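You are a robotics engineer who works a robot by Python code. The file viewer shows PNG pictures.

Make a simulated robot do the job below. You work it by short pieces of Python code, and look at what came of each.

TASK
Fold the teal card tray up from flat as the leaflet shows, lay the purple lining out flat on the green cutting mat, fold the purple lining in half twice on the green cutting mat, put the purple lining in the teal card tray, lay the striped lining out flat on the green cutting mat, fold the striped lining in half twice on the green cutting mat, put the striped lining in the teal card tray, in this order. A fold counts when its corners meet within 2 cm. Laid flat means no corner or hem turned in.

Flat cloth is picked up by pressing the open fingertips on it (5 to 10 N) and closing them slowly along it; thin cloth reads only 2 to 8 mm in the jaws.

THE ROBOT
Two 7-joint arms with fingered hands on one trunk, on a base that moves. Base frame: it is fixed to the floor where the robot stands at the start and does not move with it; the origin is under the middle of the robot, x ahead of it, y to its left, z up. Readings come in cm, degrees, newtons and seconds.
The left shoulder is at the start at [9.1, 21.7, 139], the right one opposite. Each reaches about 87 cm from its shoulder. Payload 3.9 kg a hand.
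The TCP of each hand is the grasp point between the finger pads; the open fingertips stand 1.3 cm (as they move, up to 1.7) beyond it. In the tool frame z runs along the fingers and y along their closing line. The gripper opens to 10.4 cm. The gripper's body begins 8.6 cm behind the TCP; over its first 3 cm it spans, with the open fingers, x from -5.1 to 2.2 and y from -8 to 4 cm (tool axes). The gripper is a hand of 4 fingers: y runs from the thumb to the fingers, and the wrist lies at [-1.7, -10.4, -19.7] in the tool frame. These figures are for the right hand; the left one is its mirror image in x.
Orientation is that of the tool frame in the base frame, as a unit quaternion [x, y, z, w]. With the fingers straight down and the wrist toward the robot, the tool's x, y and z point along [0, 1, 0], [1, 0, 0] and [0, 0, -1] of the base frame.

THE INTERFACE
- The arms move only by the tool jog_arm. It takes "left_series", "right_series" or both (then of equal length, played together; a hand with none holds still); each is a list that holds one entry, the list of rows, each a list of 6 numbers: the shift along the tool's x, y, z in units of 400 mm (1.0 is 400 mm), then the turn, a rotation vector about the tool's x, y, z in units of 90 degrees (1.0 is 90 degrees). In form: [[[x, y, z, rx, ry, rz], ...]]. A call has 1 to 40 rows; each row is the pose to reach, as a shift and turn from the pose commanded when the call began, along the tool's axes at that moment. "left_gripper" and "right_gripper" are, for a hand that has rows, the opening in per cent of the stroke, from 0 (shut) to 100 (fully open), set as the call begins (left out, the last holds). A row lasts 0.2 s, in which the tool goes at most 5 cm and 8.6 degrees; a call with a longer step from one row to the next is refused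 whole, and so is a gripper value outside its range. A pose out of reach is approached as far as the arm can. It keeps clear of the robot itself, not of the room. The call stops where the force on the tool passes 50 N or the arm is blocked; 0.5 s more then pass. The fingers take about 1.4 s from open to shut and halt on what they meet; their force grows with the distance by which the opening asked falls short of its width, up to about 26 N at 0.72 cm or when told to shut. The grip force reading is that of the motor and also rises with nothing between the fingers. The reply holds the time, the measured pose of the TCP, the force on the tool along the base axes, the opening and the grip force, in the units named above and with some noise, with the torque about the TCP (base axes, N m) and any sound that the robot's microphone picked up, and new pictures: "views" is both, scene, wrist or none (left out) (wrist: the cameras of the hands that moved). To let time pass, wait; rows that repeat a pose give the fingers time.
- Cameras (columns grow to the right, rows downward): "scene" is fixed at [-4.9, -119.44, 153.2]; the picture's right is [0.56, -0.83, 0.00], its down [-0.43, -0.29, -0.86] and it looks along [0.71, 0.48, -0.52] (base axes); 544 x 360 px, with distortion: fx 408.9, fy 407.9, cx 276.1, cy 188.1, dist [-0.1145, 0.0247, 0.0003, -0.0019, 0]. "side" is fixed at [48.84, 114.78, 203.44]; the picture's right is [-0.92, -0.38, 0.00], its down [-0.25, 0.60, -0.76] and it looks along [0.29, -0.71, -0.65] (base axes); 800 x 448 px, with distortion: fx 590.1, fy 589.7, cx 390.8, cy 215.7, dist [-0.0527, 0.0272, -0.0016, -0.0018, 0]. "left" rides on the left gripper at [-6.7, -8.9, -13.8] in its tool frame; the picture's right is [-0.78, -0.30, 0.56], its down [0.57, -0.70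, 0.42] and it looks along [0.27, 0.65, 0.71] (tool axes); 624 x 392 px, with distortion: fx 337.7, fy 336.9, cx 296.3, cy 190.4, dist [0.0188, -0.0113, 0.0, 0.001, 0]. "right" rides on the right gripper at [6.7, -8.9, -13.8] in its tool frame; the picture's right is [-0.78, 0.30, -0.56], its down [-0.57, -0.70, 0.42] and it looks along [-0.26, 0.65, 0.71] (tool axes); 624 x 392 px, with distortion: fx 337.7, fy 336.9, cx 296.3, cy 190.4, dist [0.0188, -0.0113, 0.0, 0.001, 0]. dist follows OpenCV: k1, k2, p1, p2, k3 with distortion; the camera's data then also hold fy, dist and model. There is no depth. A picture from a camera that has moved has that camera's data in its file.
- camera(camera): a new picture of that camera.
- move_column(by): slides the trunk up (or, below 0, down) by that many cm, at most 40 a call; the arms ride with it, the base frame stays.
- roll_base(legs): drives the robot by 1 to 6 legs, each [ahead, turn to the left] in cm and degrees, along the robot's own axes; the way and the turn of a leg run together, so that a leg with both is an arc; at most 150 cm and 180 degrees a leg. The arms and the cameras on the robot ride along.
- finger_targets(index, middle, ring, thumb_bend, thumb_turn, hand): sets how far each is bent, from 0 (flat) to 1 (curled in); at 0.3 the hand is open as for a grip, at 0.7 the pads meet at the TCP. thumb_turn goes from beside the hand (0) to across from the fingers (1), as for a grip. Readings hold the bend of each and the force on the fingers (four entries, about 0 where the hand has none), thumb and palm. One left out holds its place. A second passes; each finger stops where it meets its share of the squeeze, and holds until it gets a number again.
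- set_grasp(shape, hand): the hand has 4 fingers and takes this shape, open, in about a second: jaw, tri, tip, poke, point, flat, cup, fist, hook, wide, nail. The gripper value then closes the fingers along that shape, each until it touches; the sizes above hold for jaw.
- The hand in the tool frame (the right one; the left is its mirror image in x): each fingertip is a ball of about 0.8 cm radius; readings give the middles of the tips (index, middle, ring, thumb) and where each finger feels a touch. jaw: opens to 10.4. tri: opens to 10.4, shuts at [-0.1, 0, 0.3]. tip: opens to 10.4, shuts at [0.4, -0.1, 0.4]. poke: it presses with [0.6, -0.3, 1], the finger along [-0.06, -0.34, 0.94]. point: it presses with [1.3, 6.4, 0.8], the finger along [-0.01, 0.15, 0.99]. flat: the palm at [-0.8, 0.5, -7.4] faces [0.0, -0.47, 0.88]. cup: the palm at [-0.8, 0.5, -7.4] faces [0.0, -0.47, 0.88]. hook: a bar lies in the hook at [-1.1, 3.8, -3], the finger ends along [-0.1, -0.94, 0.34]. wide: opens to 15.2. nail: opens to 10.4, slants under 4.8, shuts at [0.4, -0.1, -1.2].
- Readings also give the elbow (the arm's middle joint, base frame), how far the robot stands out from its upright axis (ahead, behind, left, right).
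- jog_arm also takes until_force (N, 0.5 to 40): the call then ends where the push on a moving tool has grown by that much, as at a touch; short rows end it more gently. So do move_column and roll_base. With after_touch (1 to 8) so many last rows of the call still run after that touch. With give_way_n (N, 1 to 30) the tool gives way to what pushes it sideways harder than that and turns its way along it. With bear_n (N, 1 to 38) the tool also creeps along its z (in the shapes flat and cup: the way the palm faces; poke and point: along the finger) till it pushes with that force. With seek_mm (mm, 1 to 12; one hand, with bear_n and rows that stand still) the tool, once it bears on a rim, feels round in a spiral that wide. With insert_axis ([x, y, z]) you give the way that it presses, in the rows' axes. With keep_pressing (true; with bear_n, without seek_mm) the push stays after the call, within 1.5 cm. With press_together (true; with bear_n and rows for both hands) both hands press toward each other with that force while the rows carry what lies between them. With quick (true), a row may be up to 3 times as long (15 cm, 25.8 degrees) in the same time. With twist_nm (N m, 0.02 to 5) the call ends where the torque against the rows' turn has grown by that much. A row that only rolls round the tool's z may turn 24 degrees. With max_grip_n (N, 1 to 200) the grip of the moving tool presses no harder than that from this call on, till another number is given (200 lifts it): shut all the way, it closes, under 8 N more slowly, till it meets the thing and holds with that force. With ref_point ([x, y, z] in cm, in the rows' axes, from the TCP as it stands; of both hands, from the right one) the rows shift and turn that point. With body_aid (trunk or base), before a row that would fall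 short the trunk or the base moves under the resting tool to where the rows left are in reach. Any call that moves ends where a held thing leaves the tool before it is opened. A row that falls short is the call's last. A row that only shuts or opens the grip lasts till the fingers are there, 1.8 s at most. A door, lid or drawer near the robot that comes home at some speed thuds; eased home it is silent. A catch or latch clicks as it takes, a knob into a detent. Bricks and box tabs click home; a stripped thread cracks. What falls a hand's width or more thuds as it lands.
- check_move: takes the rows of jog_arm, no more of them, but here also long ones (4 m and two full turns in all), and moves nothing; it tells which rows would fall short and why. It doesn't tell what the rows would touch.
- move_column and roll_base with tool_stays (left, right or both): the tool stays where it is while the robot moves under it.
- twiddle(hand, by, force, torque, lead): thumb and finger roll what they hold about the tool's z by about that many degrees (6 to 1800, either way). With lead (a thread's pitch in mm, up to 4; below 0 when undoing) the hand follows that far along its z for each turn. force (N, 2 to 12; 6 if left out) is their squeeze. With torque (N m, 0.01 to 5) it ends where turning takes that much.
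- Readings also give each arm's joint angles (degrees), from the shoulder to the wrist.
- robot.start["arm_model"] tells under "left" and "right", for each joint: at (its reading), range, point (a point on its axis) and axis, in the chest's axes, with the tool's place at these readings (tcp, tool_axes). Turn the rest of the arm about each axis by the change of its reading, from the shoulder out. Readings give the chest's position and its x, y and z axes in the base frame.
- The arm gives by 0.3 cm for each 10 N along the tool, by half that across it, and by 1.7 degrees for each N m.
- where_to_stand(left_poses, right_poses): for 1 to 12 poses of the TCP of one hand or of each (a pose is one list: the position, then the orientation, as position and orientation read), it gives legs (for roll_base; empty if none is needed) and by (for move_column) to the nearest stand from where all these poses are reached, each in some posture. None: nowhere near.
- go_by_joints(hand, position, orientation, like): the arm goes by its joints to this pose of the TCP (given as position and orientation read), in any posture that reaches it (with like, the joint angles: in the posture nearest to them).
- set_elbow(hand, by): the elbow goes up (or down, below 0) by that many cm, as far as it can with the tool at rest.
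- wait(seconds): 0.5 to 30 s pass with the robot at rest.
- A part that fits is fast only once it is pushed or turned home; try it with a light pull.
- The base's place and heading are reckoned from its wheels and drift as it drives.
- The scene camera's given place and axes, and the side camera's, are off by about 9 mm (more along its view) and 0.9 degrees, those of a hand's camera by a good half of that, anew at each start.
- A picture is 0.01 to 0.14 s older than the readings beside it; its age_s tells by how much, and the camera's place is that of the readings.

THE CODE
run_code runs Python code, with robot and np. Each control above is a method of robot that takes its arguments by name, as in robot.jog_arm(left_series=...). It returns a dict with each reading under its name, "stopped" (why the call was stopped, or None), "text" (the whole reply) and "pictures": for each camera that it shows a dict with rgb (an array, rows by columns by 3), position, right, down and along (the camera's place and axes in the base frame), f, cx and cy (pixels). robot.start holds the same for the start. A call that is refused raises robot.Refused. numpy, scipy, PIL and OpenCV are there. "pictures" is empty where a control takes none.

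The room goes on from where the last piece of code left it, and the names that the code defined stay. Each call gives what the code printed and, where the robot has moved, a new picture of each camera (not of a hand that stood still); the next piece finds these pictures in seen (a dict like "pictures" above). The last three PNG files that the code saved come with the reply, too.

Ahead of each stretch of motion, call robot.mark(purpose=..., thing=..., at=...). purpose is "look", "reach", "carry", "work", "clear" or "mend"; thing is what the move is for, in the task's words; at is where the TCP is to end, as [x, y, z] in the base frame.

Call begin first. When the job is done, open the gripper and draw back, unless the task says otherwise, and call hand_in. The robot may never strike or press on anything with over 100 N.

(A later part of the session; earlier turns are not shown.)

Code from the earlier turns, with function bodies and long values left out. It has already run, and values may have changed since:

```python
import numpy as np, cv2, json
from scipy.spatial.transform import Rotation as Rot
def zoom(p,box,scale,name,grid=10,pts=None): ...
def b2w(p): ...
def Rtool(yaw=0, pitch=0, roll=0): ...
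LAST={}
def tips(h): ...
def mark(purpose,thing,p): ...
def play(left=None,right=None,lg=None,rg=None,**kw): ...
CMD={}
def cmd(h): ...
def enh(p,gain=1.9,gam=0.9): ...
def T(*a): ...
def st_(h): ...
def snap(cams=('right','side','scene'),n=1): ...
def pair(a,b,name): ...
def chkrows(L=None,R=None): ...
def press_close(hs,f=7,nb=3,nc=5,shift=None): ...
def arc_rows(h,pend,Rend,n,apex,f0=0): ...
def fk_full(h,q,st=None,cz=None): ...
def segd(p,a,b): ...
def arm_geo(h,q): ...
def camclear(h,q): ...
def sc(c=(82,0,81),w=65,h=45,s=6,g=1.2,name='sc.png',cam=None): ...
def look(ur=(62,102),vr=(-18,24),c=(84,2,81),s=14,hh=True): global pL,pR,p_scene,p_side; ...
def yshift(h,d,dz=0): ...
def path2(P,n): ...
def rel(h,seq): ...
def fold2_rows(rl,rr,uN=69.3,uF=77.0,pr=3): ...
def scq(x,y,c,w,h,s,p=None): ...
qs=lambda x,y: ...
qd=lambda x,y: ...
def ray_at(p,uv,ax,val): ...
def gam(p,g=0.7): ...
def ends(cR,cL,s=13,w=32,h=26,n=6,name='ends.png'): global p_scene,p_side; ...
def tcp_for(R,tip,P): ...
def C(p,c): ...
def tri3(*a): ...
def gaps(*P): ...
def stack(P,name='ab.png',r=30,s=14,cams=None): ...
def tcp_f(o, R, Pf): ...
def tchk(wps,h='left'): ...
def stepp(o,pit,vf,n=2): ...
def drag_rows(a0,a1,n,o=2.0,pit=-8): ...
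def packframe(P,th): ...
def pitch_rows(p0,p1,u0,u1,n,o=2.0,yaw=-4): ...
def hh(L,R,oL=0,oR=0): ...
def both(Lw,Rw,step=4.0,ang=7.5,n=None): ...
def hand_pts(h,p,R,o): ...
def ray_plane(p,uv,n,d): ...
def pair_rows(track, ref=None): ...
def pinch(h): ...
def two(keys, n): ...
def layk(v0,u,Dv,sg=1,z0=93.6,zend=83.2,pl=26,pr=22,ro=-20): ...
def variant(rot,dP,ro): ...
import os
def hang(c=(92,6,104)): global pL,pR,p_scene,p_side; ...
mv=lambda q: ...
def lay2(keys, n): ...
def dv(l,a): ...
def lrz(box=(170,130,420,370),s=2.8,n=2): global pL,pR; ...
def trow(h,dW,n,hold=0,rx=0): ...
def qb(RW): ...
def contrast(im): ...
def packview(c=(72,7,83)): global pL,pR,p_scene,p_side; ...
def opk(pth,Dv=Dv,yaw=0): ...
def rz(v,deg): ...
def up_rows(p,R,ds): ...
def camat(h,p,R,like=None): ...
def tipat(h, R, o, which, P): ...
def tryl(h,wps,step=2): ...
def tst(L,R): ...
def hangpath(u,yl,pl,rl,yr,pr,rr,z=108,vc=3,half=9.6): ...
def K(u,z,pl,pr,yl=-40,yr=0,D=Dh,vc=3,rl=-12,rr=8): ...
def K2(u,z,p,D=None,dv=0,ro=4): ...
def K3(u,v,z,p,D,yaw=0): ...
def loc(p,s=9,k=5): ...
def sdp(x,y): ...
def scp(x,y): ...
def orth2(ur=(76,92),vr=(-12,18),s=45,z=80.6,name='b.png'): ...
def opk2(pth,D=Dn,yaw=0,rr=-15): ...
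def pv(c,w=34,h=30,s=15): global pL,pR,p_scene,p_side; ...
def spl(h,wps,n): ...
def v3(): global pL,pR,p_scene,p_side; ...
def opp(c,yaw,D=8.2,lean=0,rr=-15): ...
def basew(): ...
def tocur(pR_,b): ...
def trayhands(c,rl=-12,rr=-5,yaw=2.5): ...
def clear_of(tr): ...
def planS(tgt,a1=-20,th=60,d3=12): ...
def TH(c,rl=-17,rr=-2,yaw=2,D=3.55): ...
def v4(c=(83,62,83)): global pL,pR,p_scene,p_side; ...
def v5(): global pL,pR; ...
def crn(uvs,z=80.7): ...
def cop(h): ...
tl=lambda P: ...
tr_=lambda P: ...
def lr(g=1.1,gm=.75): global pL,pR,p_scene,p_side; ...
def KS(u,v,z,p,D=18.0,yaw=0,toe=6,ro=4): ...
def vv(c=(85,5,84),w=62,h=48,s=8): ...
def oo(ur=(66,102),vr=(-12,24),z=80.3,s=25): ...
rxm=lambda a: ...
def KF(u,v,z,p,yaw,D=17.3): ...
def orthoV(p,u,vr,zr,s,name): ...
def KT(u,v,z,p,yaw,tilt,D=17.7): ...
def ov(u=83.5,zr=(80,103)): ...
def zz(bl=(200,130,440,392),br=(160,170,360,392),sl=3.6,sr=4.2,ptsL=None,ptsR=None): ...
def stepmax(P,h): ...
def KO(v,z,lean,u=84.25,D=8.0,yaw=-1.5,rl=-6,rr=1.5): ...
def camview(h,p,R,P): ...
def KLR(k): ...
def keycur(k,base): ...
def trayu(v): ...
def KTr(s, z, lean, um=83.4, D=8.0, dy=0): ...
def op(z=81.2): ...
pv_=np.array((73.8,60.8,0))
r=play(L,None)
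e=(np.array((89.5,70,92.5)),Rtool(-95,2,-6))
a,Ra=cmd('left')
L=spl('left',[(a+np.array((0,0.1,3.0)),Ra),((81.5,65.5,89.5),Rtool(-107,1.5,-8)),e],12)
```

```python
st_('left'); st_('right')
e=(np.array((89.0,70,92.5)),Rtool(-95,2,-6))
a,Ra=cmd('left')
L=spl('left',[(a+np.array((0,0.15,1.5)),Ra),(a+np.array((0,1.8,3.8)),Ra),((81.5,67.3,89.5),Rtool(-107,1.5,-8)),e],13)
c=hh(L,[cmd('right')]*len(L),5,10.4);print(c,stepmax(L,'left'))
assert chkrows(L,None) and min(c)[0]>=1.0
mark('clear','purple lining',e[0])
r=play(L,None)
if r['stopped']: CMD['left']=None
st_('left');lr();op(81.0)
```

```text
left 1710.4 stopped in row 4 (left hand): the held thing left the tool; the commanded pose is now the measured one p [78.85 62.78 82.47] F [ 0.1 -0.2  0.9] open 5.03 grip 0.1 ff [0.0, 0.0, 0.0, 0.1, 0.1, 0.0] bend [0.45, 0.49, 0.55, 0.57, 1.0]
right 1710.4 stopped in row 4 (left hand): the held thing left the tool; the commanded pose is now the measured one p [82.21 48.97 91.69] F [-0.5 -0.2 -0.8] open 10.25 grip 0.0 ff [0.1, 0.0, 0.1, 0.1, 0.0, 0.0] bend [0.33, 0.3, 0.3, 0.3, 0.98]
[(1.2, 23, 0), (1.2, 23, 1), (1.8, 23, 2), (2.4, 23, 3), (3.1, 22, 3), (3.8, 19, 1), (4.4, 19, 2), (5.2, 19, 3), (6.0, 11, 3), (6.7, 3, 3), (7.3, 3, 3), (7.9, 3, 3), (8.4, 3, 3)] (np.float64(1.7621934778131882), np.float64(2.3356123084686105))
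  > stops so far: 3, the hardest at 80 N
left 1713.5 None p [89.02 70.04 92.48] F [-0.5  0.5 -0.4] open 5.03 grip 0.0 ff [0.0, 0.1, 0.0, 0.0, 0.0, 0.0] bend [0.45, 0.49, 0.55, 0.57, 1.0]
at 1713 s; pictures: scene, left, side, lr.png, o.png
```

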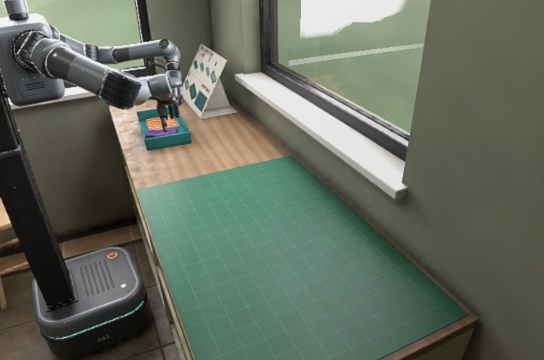

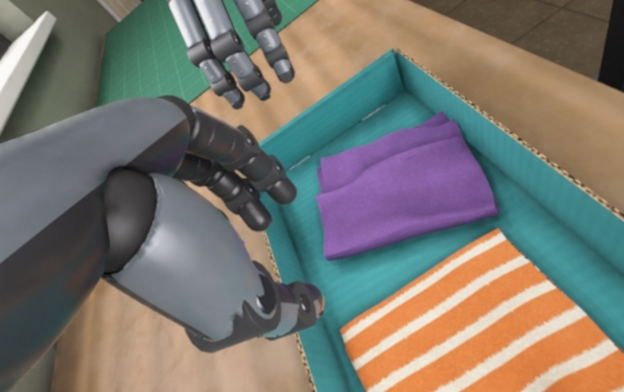

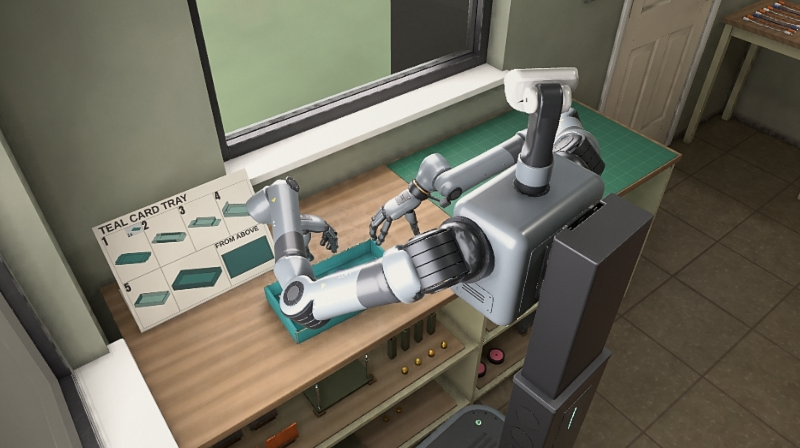

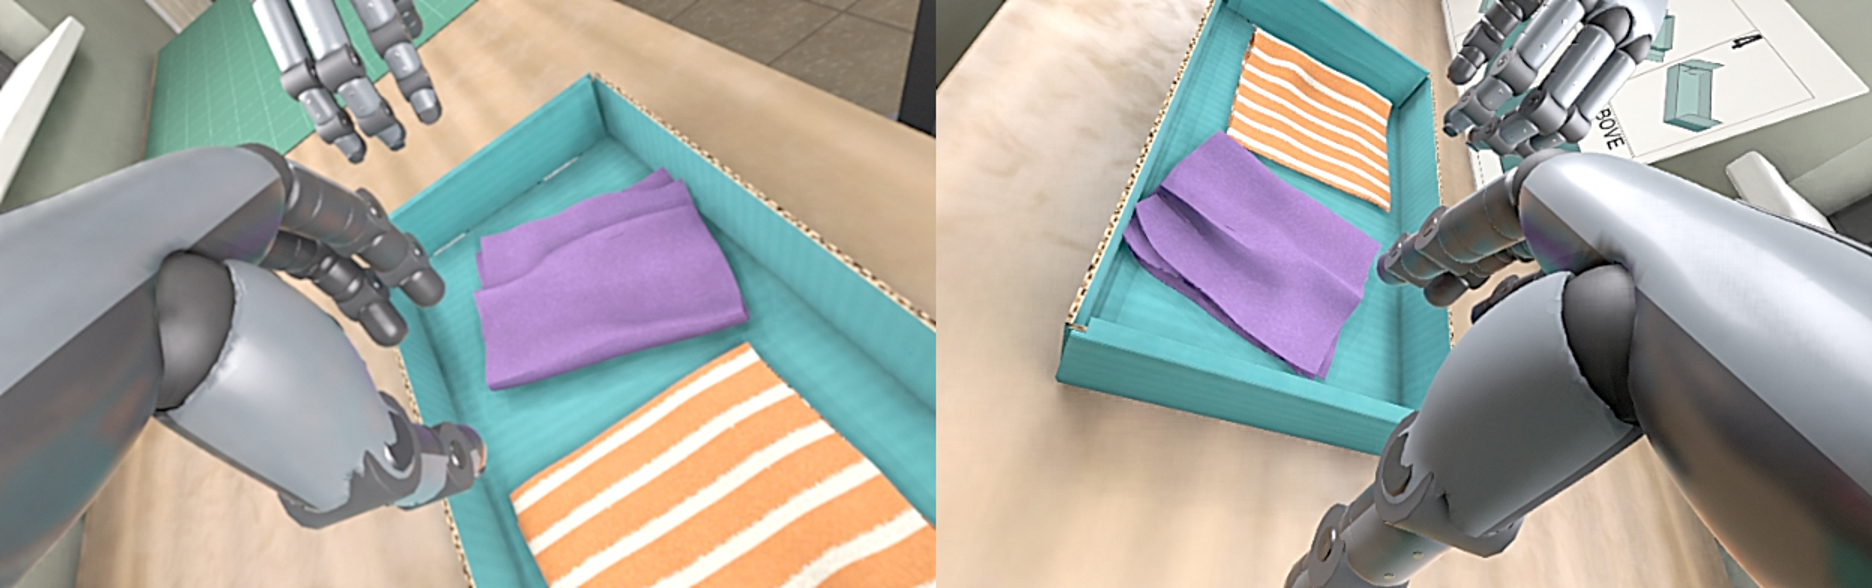

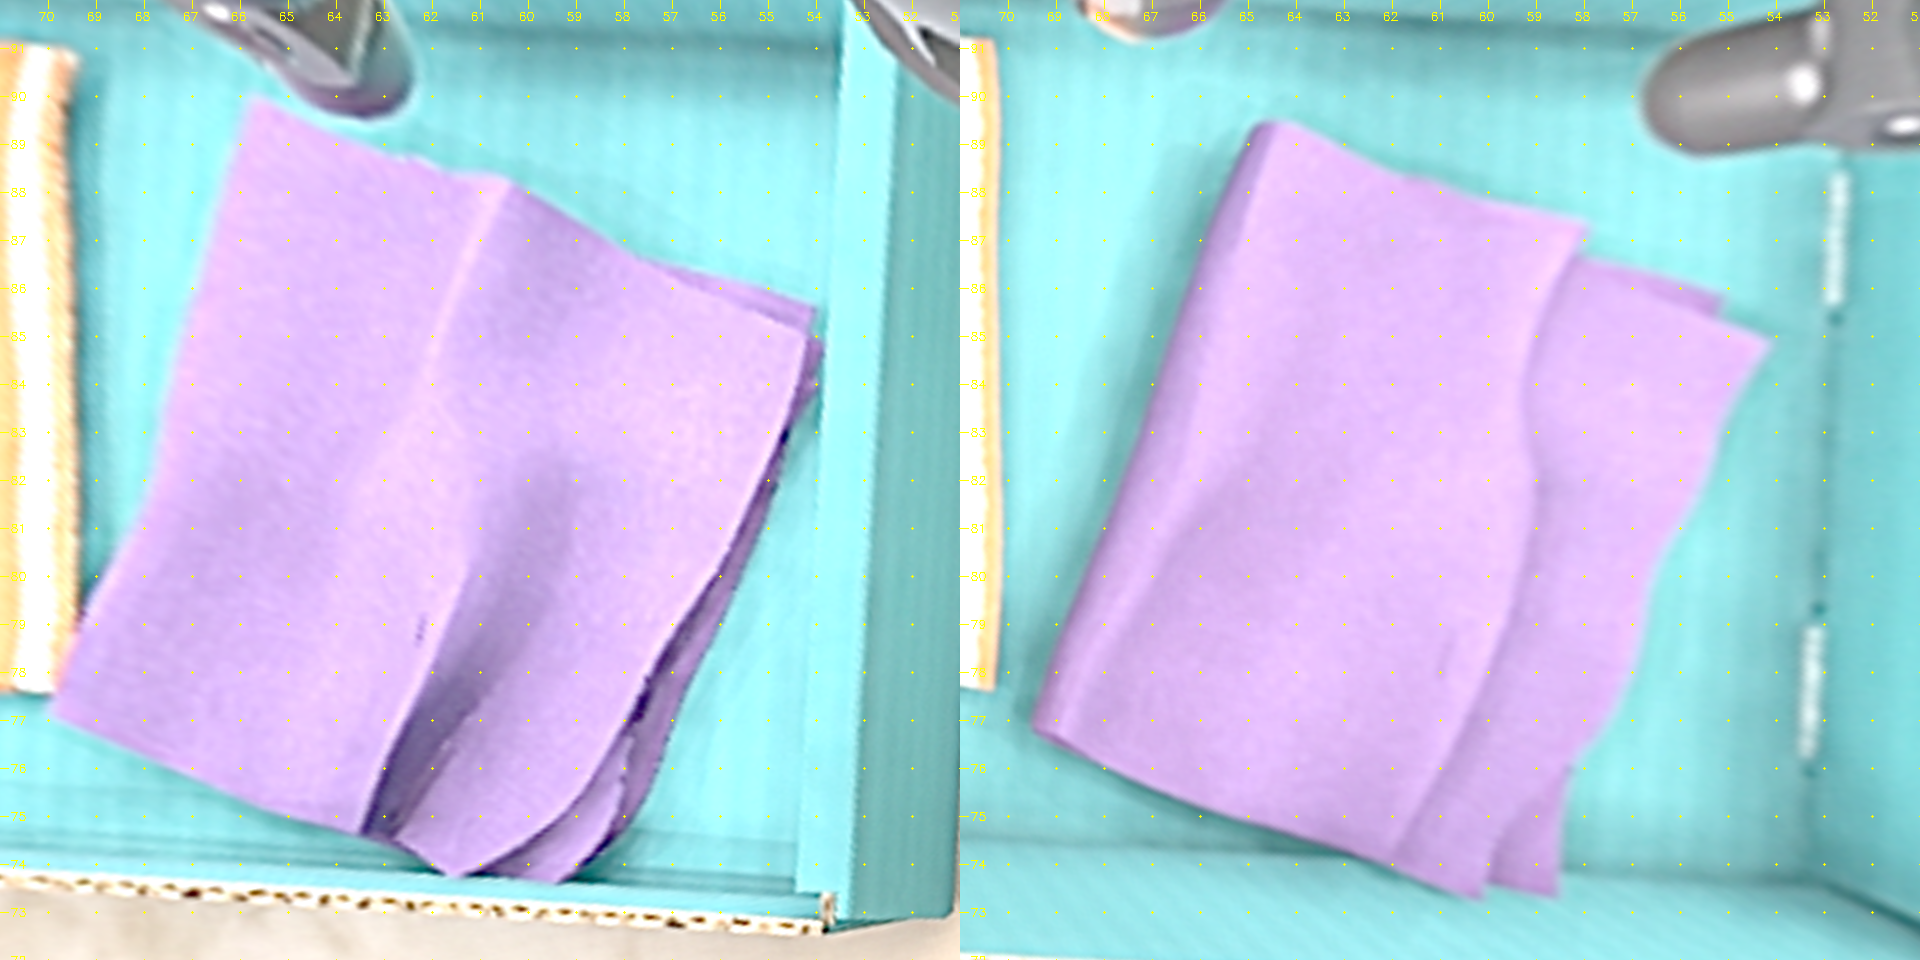

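```python
pR,pL=snap(('right','left'),12)
zoom(gam(enh(pR,1.5),.6),(225,215,280,265),16,'a_.png',5);zoom(gam(enh(pL,1.5),.6),(305,140,360,190),16,'b_.png',5);pair('a_.png','b_.png','z.png');os.remove('a_.png');os.remove('b_.png')
zoom(gam(enh(pR,1.5),.6),(115,115,170,180),13,'a_.png',5);zoom(gam(enh(pL,1.5),.6),(420,100,480,160),14,'b_.png',5);pair('a_.png','b_.png','z2.png');os.remove('a_.png');os.remove('b_.png')
zoom(gam(enh(pR,1.3),.7),(180,60,240,120),14,'a_.png',5);zoom(gam(enh(pL,1.3),.7),(475,210,555,290),10.5,'b_.png',10);pair('a_.png','b_.png','z3.png');os.remove('a_.png');os.remove('b_.png')
```

```text
at 1713 s; pictures: z.png, z2.png, z3.png
```

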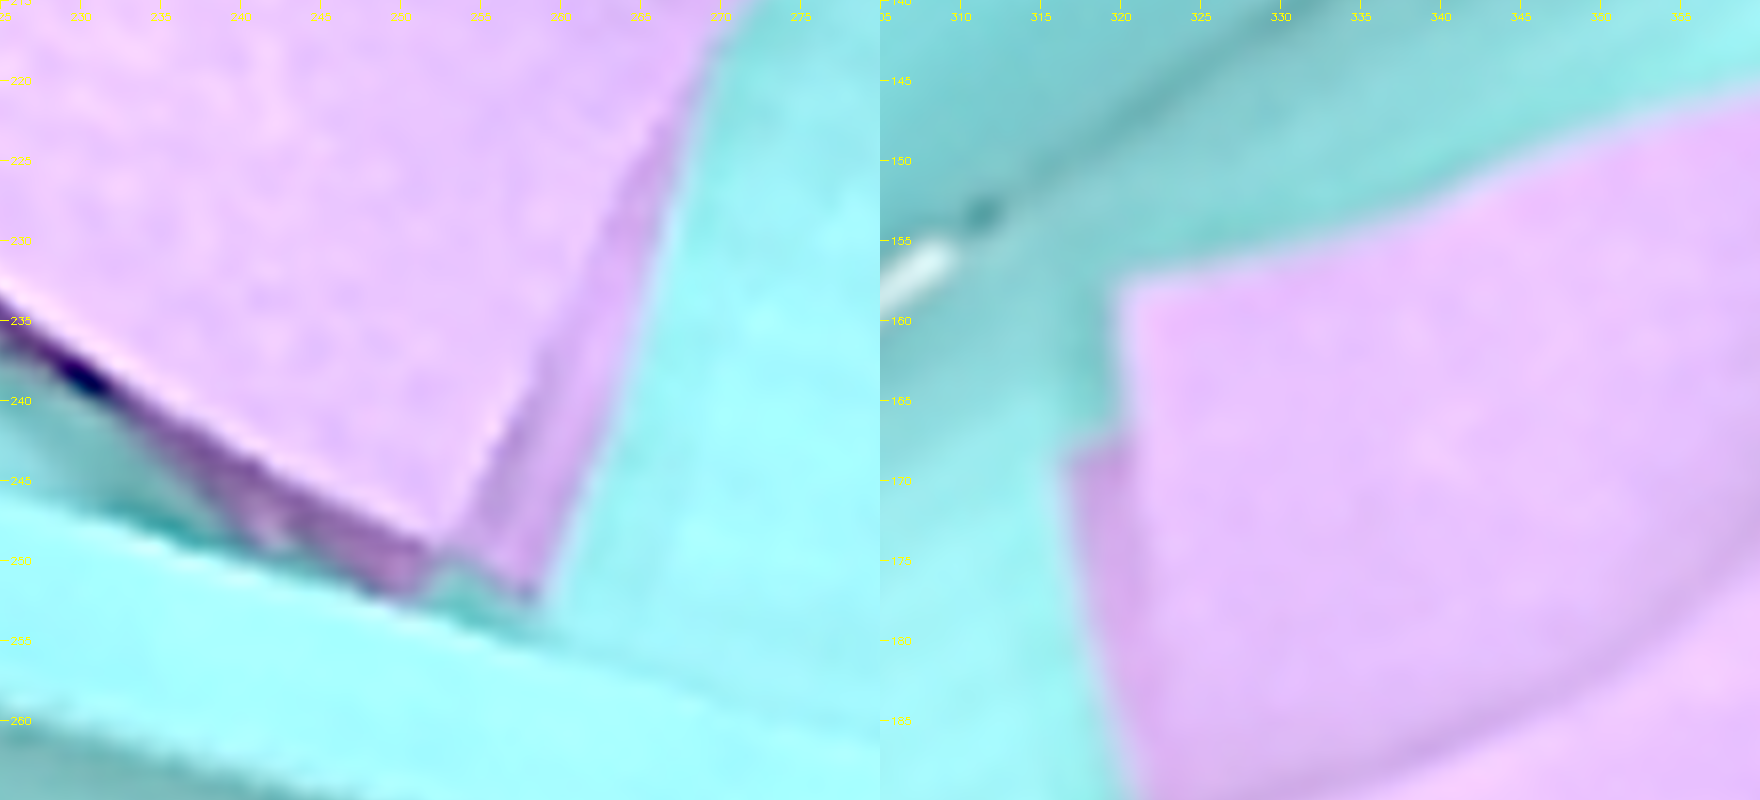

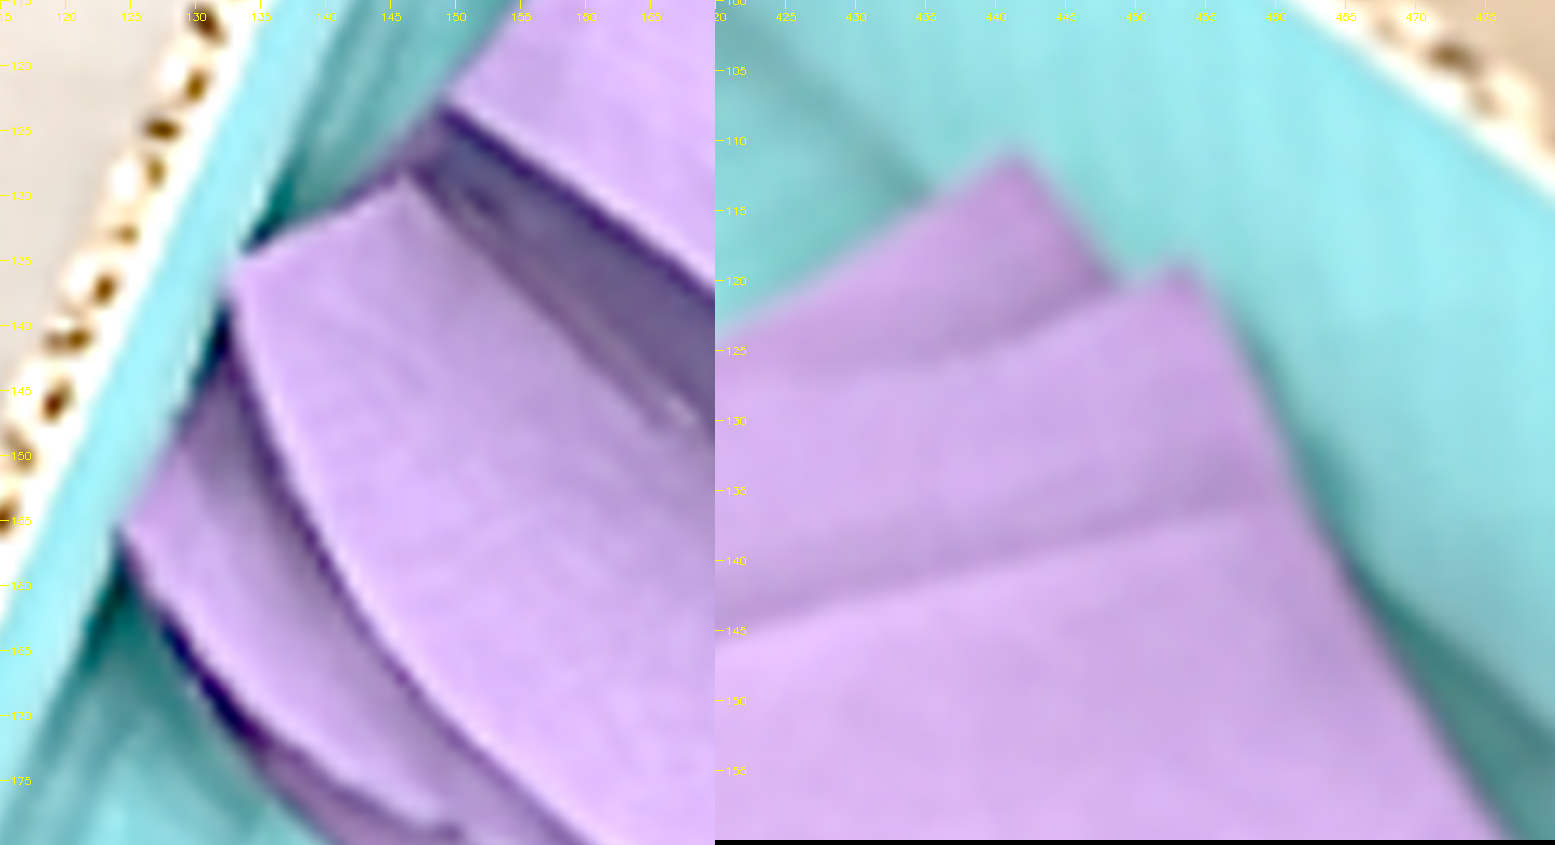

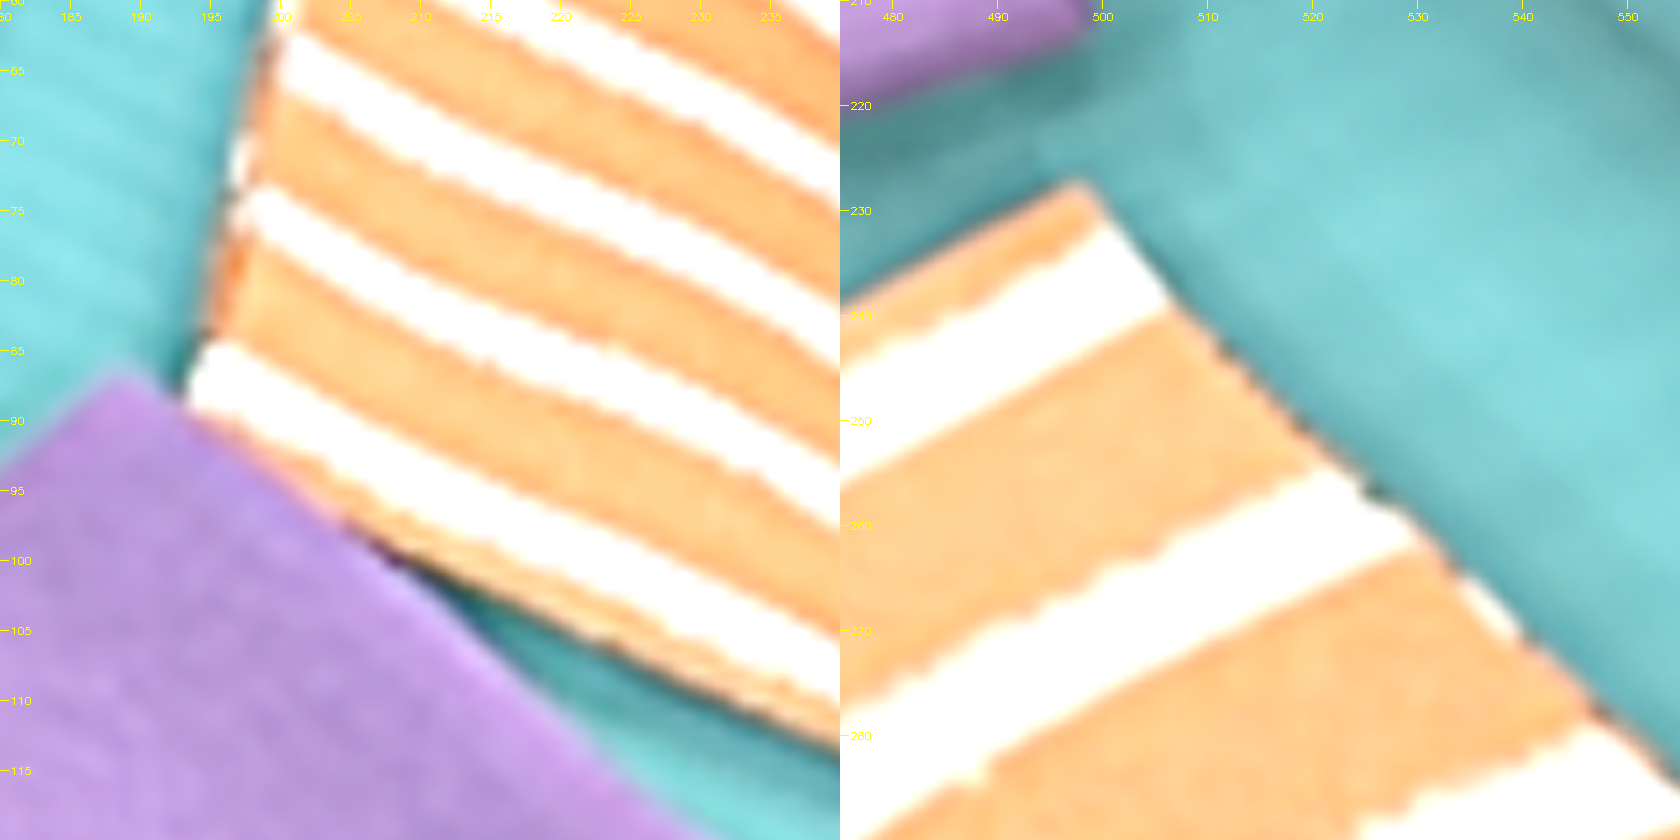

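```python
print(cmd('left')[0],cmd('right')[0])
```

```text
[89.01898404 70.03857922 92.48      ] [82.18866265 48.96078974 91.68      ]
at 1713 s; pictures: none, as the robot has not moved
```

```python
lr()
zoom(gam(enh(pR,1.3),.65),(220,225,280,275),14,'zr.png',10)
zoom(gam(enh(pL,1.3),.65),(290,135,350,185),14,'zl.png',10)
```

```text
at 1713 s; pictures: lr.png, zr.png, zl.png
```

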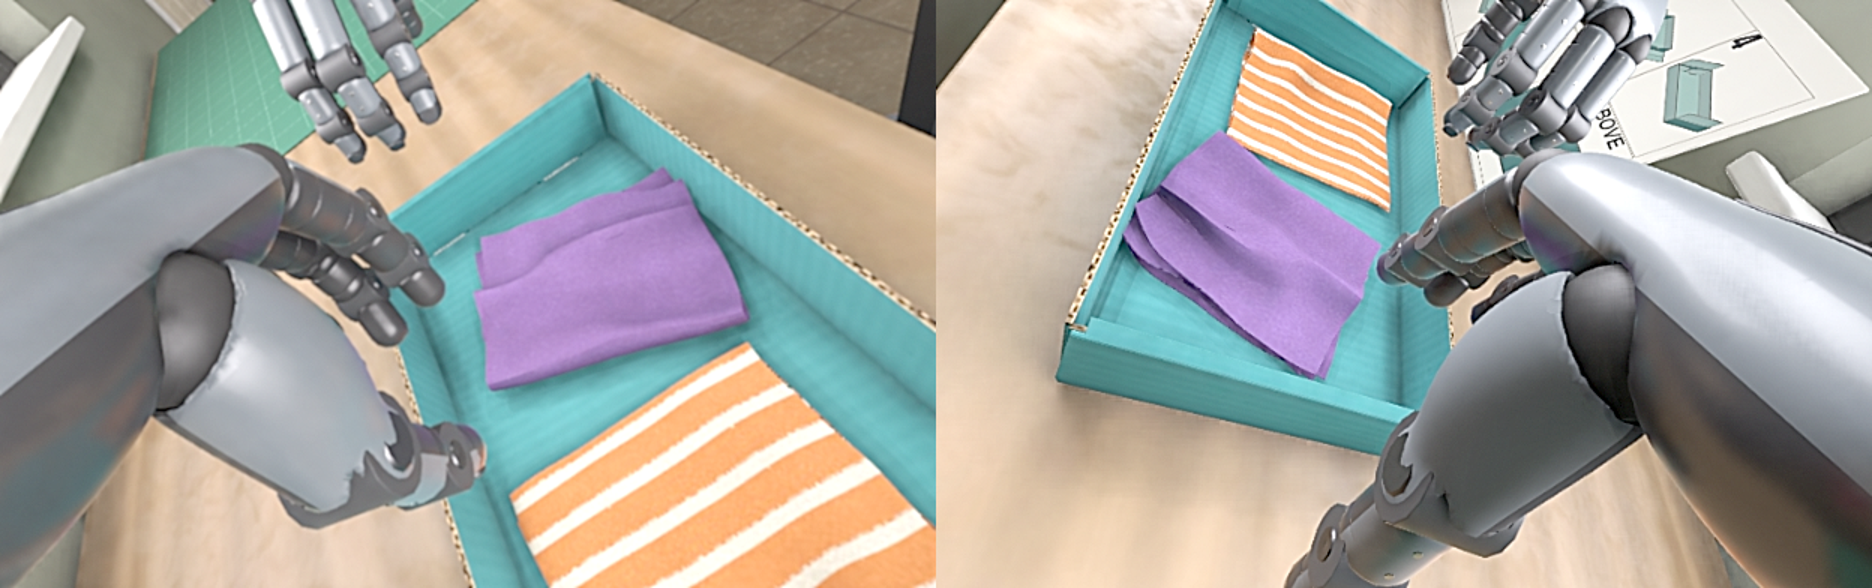

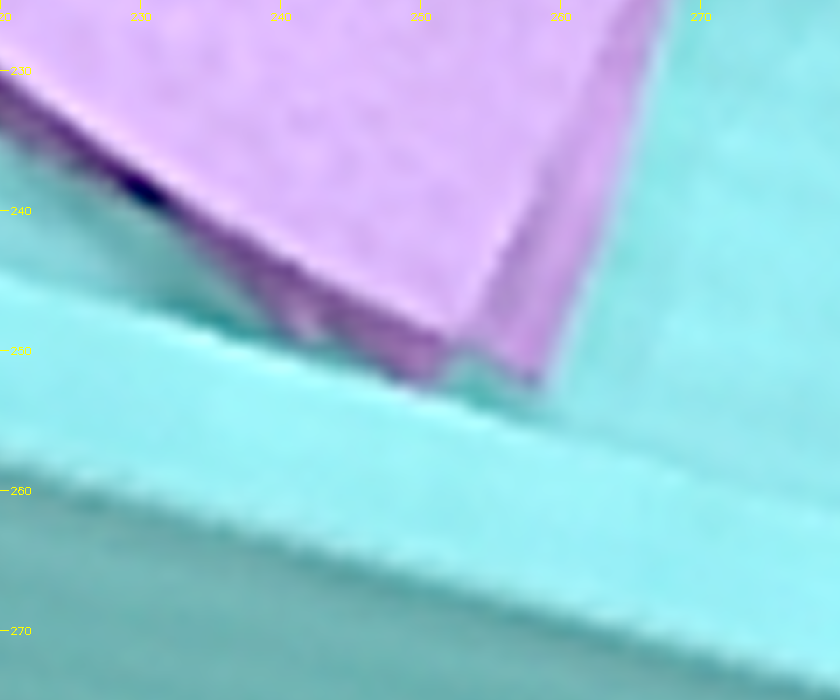

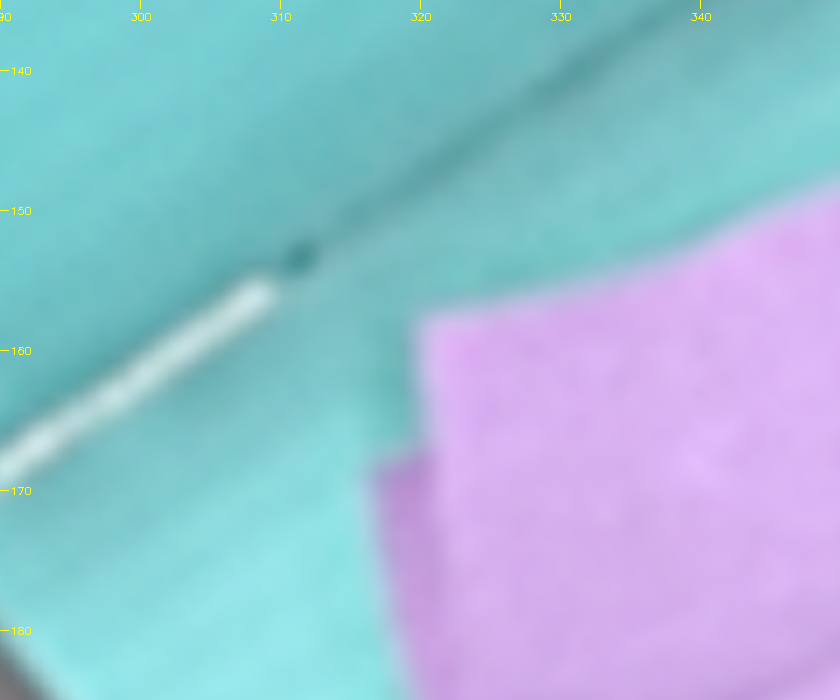

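```python
a=T((pL,(320,157.3)),(pR,(252,249)));b=T((pL,(316.5,168.5)),(pR,(258.7,252.5)))
print(a,b)
P=[a[0],b[0]]
for uv in [(250.5,253),(242.5,250)]:
    for z in (80.2,80.5,80.8):
        print(uv,z,np.round(ray_at(pR,uv,2,z),2))
n1=T((pL,(453.5,118.5)),(pR,(133,135)));n2=T((pL,(441.5,110.5)),(pR,(124,155.5)))
print(n1,n2,np.linalg.norm(n1[0]-n2[0]))
L=spl('left',[(np.array([84,73,99.]),Rtool(-80,2,-4)),(np.array([68,80,103.]),Rtool(-40,5,0))],14)
R=spl('right',[(np.array([78,46.5,97.]),Rtool(60,4,0)),(np.array([64,41,101.]),Rtool(35,5,0))],14)
print(stepmax(L,'left'),stepmax(R,'right'),chkrows(L,R))
print(hh(L,R,10.4,10.4))
```

```text
(array([84.9, 54.2, 81.1]), array([[-0.3,  0.1],
       [-0.4, -0.1]])) (array([85.9, 54.4, 80.3]), array([[-0.7,  0.1],
       [-0.8, -0.3]]))
(250.5, 253) 80.2 [85.3 54.2 80.2]
(250.5, 253) 80.5 [85.1 54.1 80.5]
(250.5, 253) 80.8 [84.9 53.9 80.8]
(242.5, 250) 80.2 [84.5 54.3 80.2]
(242.5, 250) 80.5 [84.3 54.2 80.5]
(242.5, 250) 80.8 [84.2 54.  80.8]
(array([73.7, 60.9, 81.9]), array([[-0.2,  0.1],
       [-0.2, -0.1]])) (array([73.6, 59. , 81.6]), array([[-0.2,  0.1],
       [-0.2, -0.1]])) 1.926136028425823
left hand would fall short: row 13, 14 (row 13: joint 1, 4 at its end (1 is at the shoulder); short by 1.2 cm and 2.0 degrees; another posture of the arm reaches the last pose; with body_aid the robot looks for a place from which the rows are in reach)
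right hand would fall short: row 8, 9, 10, 11, 12, 13, 14 (row 8: the arm would meet the robot's body; short by 0.7 cm and 1.0 degrees; the last pose is in reach with the trunk moved by 10.0 cm; with body_aid the robot looks for a place from which the rows are in reach)
left fingertips at the last pose, as now bent (base frame): [[99.3, 31.0, 103.0], [101.1, 32.2, 102.9], [102.8, 33.7, 103.3], [98.1, 37.5, 102.5]]
right fingertips at the last pose, as now bent (base frame): [[81.4, 5.0, 101.1], [82.1, 2.8, 101.1], [82.3, 0.4, 101.4], [70.0, 2.8, 100.4]]
(np.float64(2.2005955376467257), np.float64(5.1533250492081635)) (np.float64(1.8927033266043884), np.float64(3.1265276060669396)) False
[(6.7, 3, 3), (7.6, 3, 3), (8.6, 3, 3), (9.9, 3, 3), (11.3, 3, 3), (12.9, 3, 3), (14.7, 3, 3), (16.5, 3, 3), (18.4, 3, 3), (20.3, 3, 3), (22.1, 3, 3), (23.8, 3, 3), (25.4, 3, 3), (26.7, 3, 3)]
at 1713 s; pictures: scene, side
```

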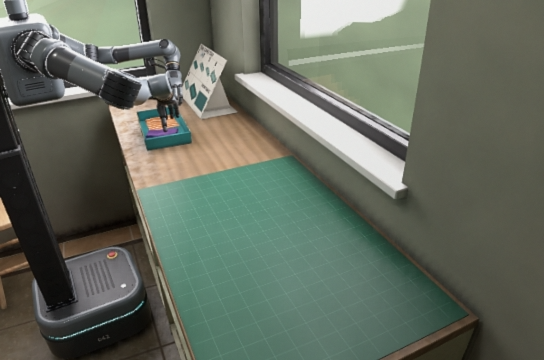

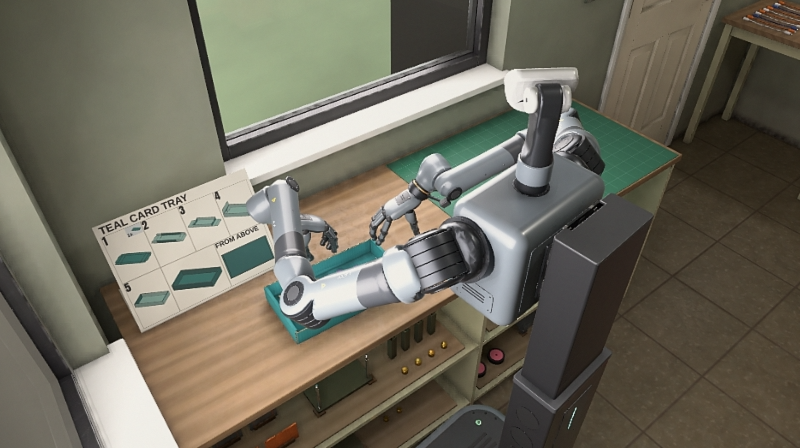

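```python
L=spl('left',[(np.array([86,73.5,99.]),Rtool(-80,2,-4)),(np.array([76,84,104.]),Rtool(-55,5,0))],14)
R=spl('right',[(np.array([80.5,45.5,97.]),Rtool(60,4,0)),(np.array([76,34,102.]),Rtool(40,5,0))],14)
print(stepmax(L,'left'),stepmax(R,'right'),chkrows(L,R))
print(hh(L,R,10.4,10.4))
for h,PP in (('left',L),('right',R)):
    for p,Rr in PP[::3]+[PP[-1]]:
        a,ra=hand_pts(h,p,Rr,10.4)
        print(h,np.round(p,1),'umax',round((a[:,0]+ra).max(),1),'zmin',round((a[:,2]-ra).min(),1),'v',round((a[:,1]-ra).min(),1),round((a[:,1]+ra).max(),1))
```

```text
right hand would fall short: row 12, 13, 14 (row 12: the arm would meet the robot's body; short by 1.6 cm and 2.0 degrees; another posture of the arm reaches the last pose; with body_aid the robot looks for a place from which the rows are in reach)
left fingertips at the last pose, as now bent (base frame): [[107.1, 30.5, 104.0], [109.2, 31.2, 104.0], [111.2, 32.2, 104.3], [107.6, 37.1, 103.6]]
right fingertips at the last pose, as now bent (base frame): [[88.1, -6.6, 102.1], [89.0, -8.8, 102.1], [89.4, -11.1, 102.4], [77.0, -9.8, 101.4]]
(np.float64(1.9425037683970607), np.float64(3.5391898980659167)) (np.float64(1.6627382480304573), np.float64(2.5537778313032526)) False
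[(6.7, 3, 3), (7.7, 3, 3), (8.9, 3, 3), (10.4, 3, 3), (12.3, 3, 3), (14.5, 3, 3), (16.9, 3, 3), (19.6, 3, 3), (22.5, 3, 3), (25.5, 3, 3), (28.5, 3, 3), (31.3, 3, 3), (33.9, 3, 3), (36.1, 3, 3)]
left [88.7 70.4 93.6] umax 97.9 zmin 92.2 v 62.0 86.4
left [86.9 72.4 97.7] umax 94.0 zmin 96.3 v 64.1 88.8
left [ 84.1  75.6 100.8] umax 91.0 zmin 99.3 v 67.3 92.1
left [ 80.5  79.4 103. ] umax 88.0 zmin 101.5 v 71.5 95.8
left [ 76.9  83.  104. ] umax 84.9 zmin 102.3 v 75.5 99.1
left [ 76.  84. 104.] umax 84.1 zmin 102.3 v 76.5 99.9
right [82.  48.5 92.6] umax 89.1 zmin 91.0 v 32.1 56.6
right [80.9 46.5 96. ] umax 88.6 zmin 94.4 v 30.3 54.3
right [79.5 43.2 98.8] umax 87.6 zmin 97.1 v 27.5 50.7
right [ 77.8  39.  100.9] umax 86.4 zmin 99.2 v 24.1 46.1
right [ 76.4  35.  101.9] umax 85.1 zmin 100.2 v 20.8 41.7
right [ 76.  34. 102.] umax 84.8 zmin 100.3 v 19.9 40.5
at 1713 s; pictures: scene, side
```

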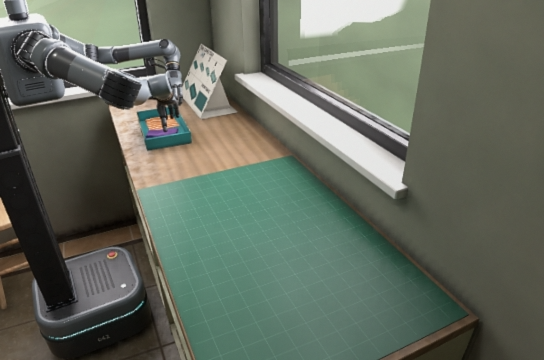

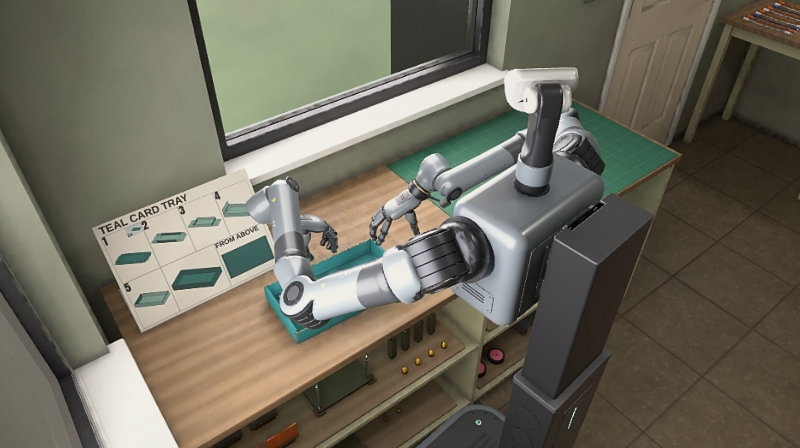

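```python
L=spl('left',[(np.array([86,72.5,99.]),Rtool(-82,2,-4)),(np.array([77,80,104.]),Rtool(-60,5,0))],12)
R=spl('right',[(np.array([81.5,45.5,97.]),Rtool(67,4,0)),(np.array([80,37,102.]),Rtool(60,5,0))],12)
print(stepmax(L,'left'),stepmax(R,'right'),chkrows(L,R))
print(hh(L,R,10.4,10.4))
print([ (k,np.round(b2w(LAST[k]),1)) for k in LAST if 'elbow' in k])
print(LAST['text'])
```

```text
(np.float64(1.9657974922369763), np.float64(3.621201841498367)) (np.float64(1.579795586141182), np.float64(1.1542638173176052)) True
[(6.5, 3, 3), (7.4, 3, 3), (8.4, 3, 3), (9.8, 3, 3), (11.5, 3, 3), (13.4, 3, 3), (15.7, 3, 3), (18.2, 3, 3), (20.8, 3, 3), (23.4, 3, 3), (25.8, 3, 3), (27.8, 3, 3)]
[('left_elbow', array([ 59.3,  89.2, 112.7])), ('right_elbow', array([ 64.1,   7.4, 120.4]))]
time_s: 1713.5
left_position: [112.14, 15.95, 92.48]
left_orientation: [0.952, -0.301, -0.057, 0.003]
left_contact_force: [-0.2, 0.7, -0.4]
left_wrist_torque: [0.01, 0.02, -0.01]
left_opening: 5.03
left_grip_force: 0.0
left_shape: fingers
left_bend: [0.45, 0.49, 0.55, 0.57, 1.0]
left_finger forces: [0.0, 0.1, 0.0, 0.0, 0.0, 0.0]
left_fingertips: [[-1.05, 4.0, 0.4], [1.07, 3.46, 0.42], [3.17, 2.71, 0.01], [0.04, -2.51, 0.27]]
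left_joint angles: [39.9, 41.1, -33.5, 82.0, 93.2, -87.3, -66.0]
left_elbow: [95.98, 47.43, 112.7]
right_position: [95.66, 1.14, 91.68]
right_orientation: [0.426, 0.904, 0.03, 0.013]
right_contact_force: [0.9, -0.3, -0.1]
right_wrist_torque: [-0.03, -0.04, -0.02]
right_opening: 10.25
right_grip_force: 0.1
right_shape: jaw
right_bend: [0.33, 0.3, 0.3, 0.3, 0.98]
right_finger forces: [0.0, 0.0, 0.0, 0.1, 0.0, 0.0]
right_fingertips: [[1.14, 5.48, 0.42], [-1.17, 5.98, 0.36], [-3.5, 5.96, 0.12], [0.04, -6.05, 0.15]]
right_joint angles: [47.2, 63.0, -75.1, 123.2, 53.4, -34.7, 12.6]
right_elbow: [59.12, -25.77, 120.38]
left joints allow a turn about the tool's z of: [120.0, -160.0]
trunk travel left (down, up): [-72.9, 21.1]
robot x, y, heading: [54.89, 25.01, -25.5]
stands out: [66.3, 24.2, 45.6, 50.9]
chest position: [55.19, 25.08, 127.8]
chest axes: [[0.9039, -0.4277, -0.0003], [0.4277, 0.9039, 0.0], [0.0003, -0.0002, 1.0]]
stops so far: 3, the hardest at 80 N
at 1713 s; pictures: scene, side
```

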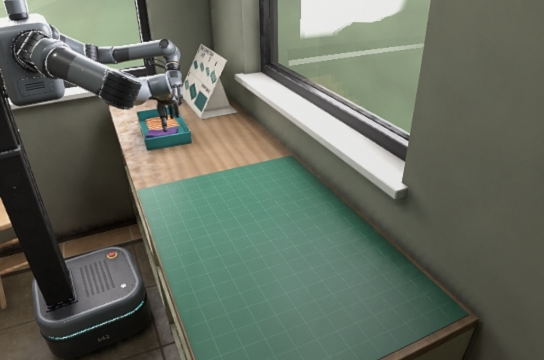

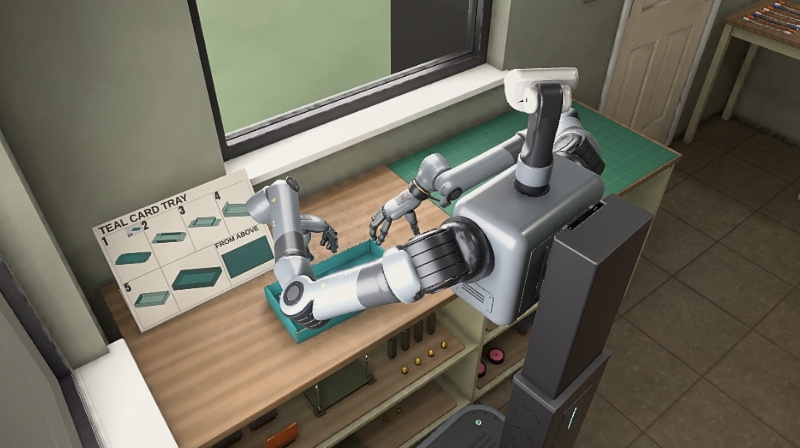

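```python
mark('clear','teal card tray',[77,80,104.])
r=play(L,R,100,100)
st_('left');st_('right')
lr()
```

```text
> stops so far: 3, the hardest at 80 N
left 1716.8 None p [ 77.04  80.16 103.99] F [ 0.2 -0.7  0.4] open 10.12 grip 0.1 ff [0.0, 0.0, 0.0, 0.0, 0.0, 0.0] bend [0.31, 0.3, 0.3, 0.3, 0.98]
right 1716.8 None p [ 80.1   37.05 101.86] F [0.7 0.6 0.5] open 10.25 grip 0.1 ff [0.1, 0.0, 0.1, 0.1, 0.0, 0.1] bend [0.33, 0.3, 0.3, 0.3, 0.98]
at 1717 s; pictures: scene, right, left, side, lr.png
```

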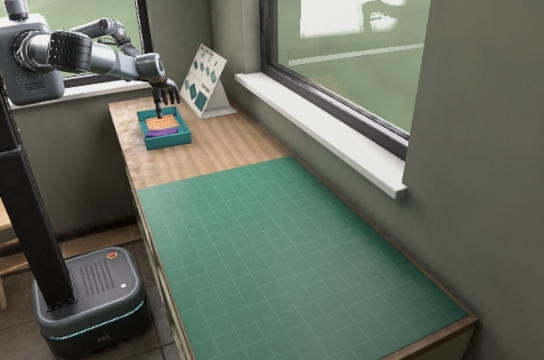

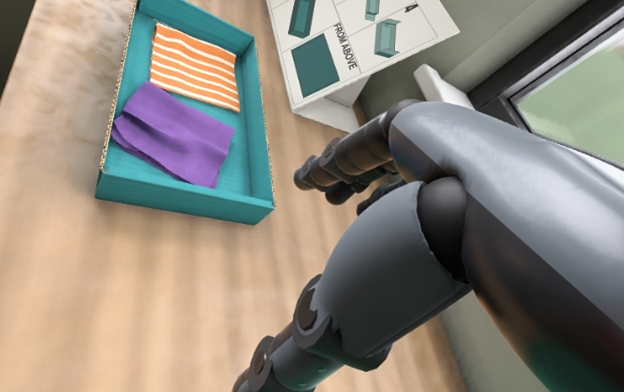

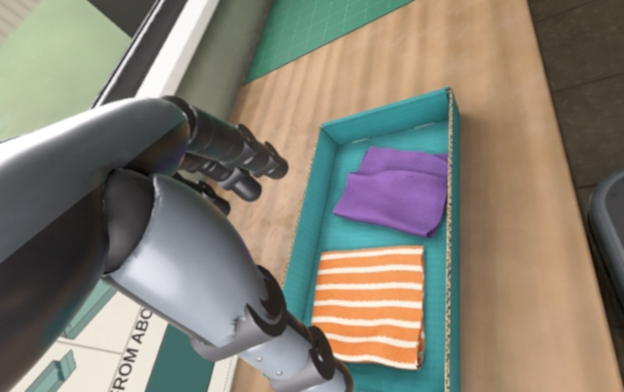

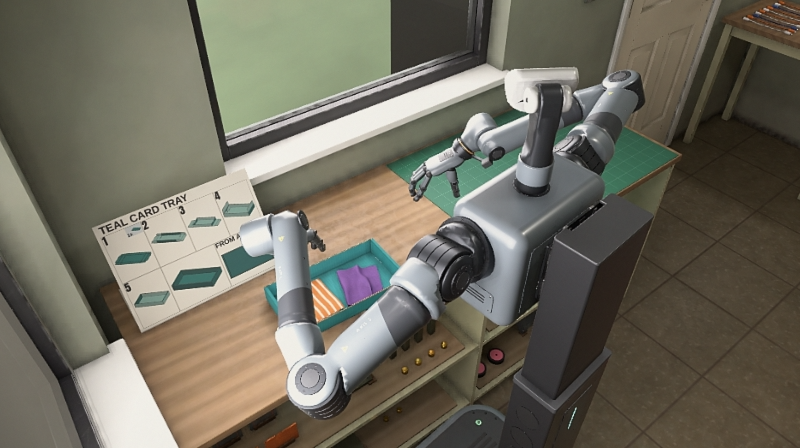

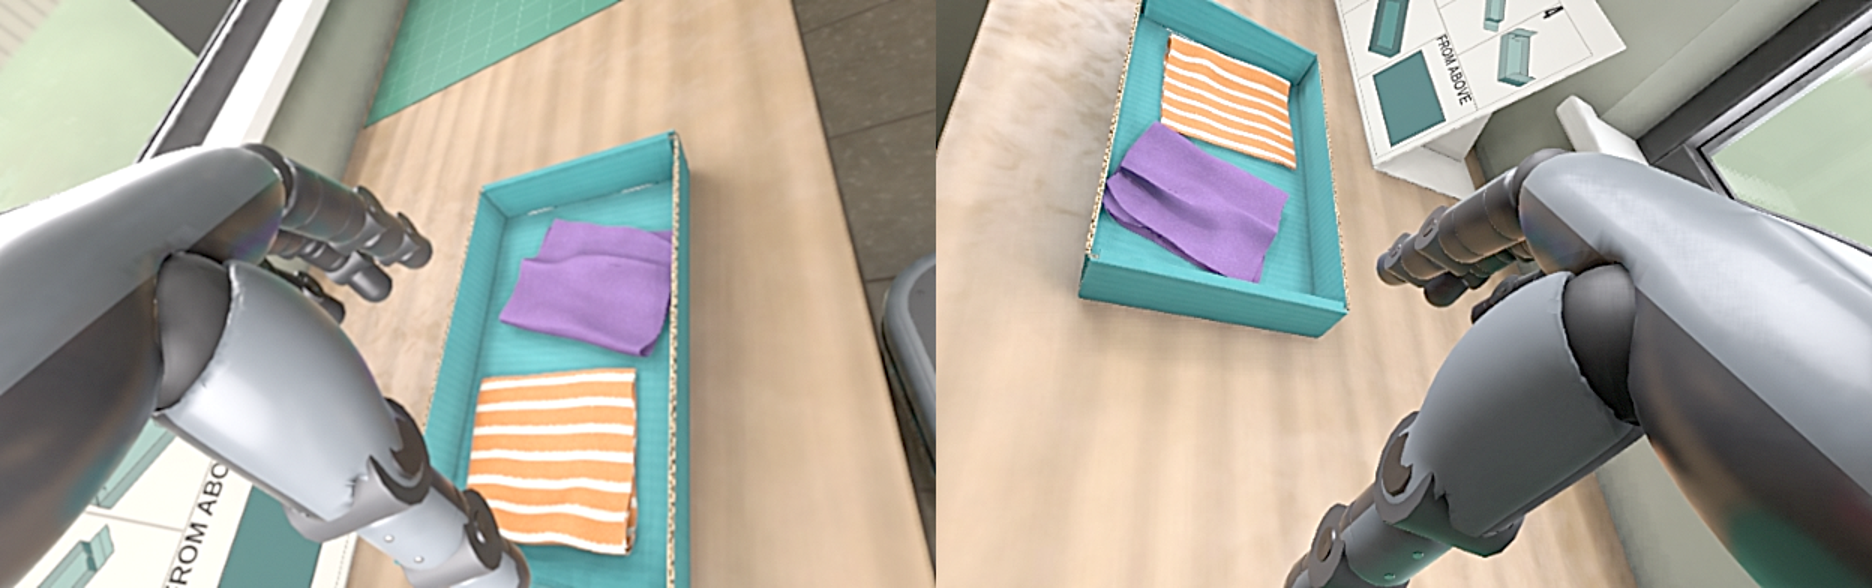

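Request:
hand_in()

```text
Handed in.
```

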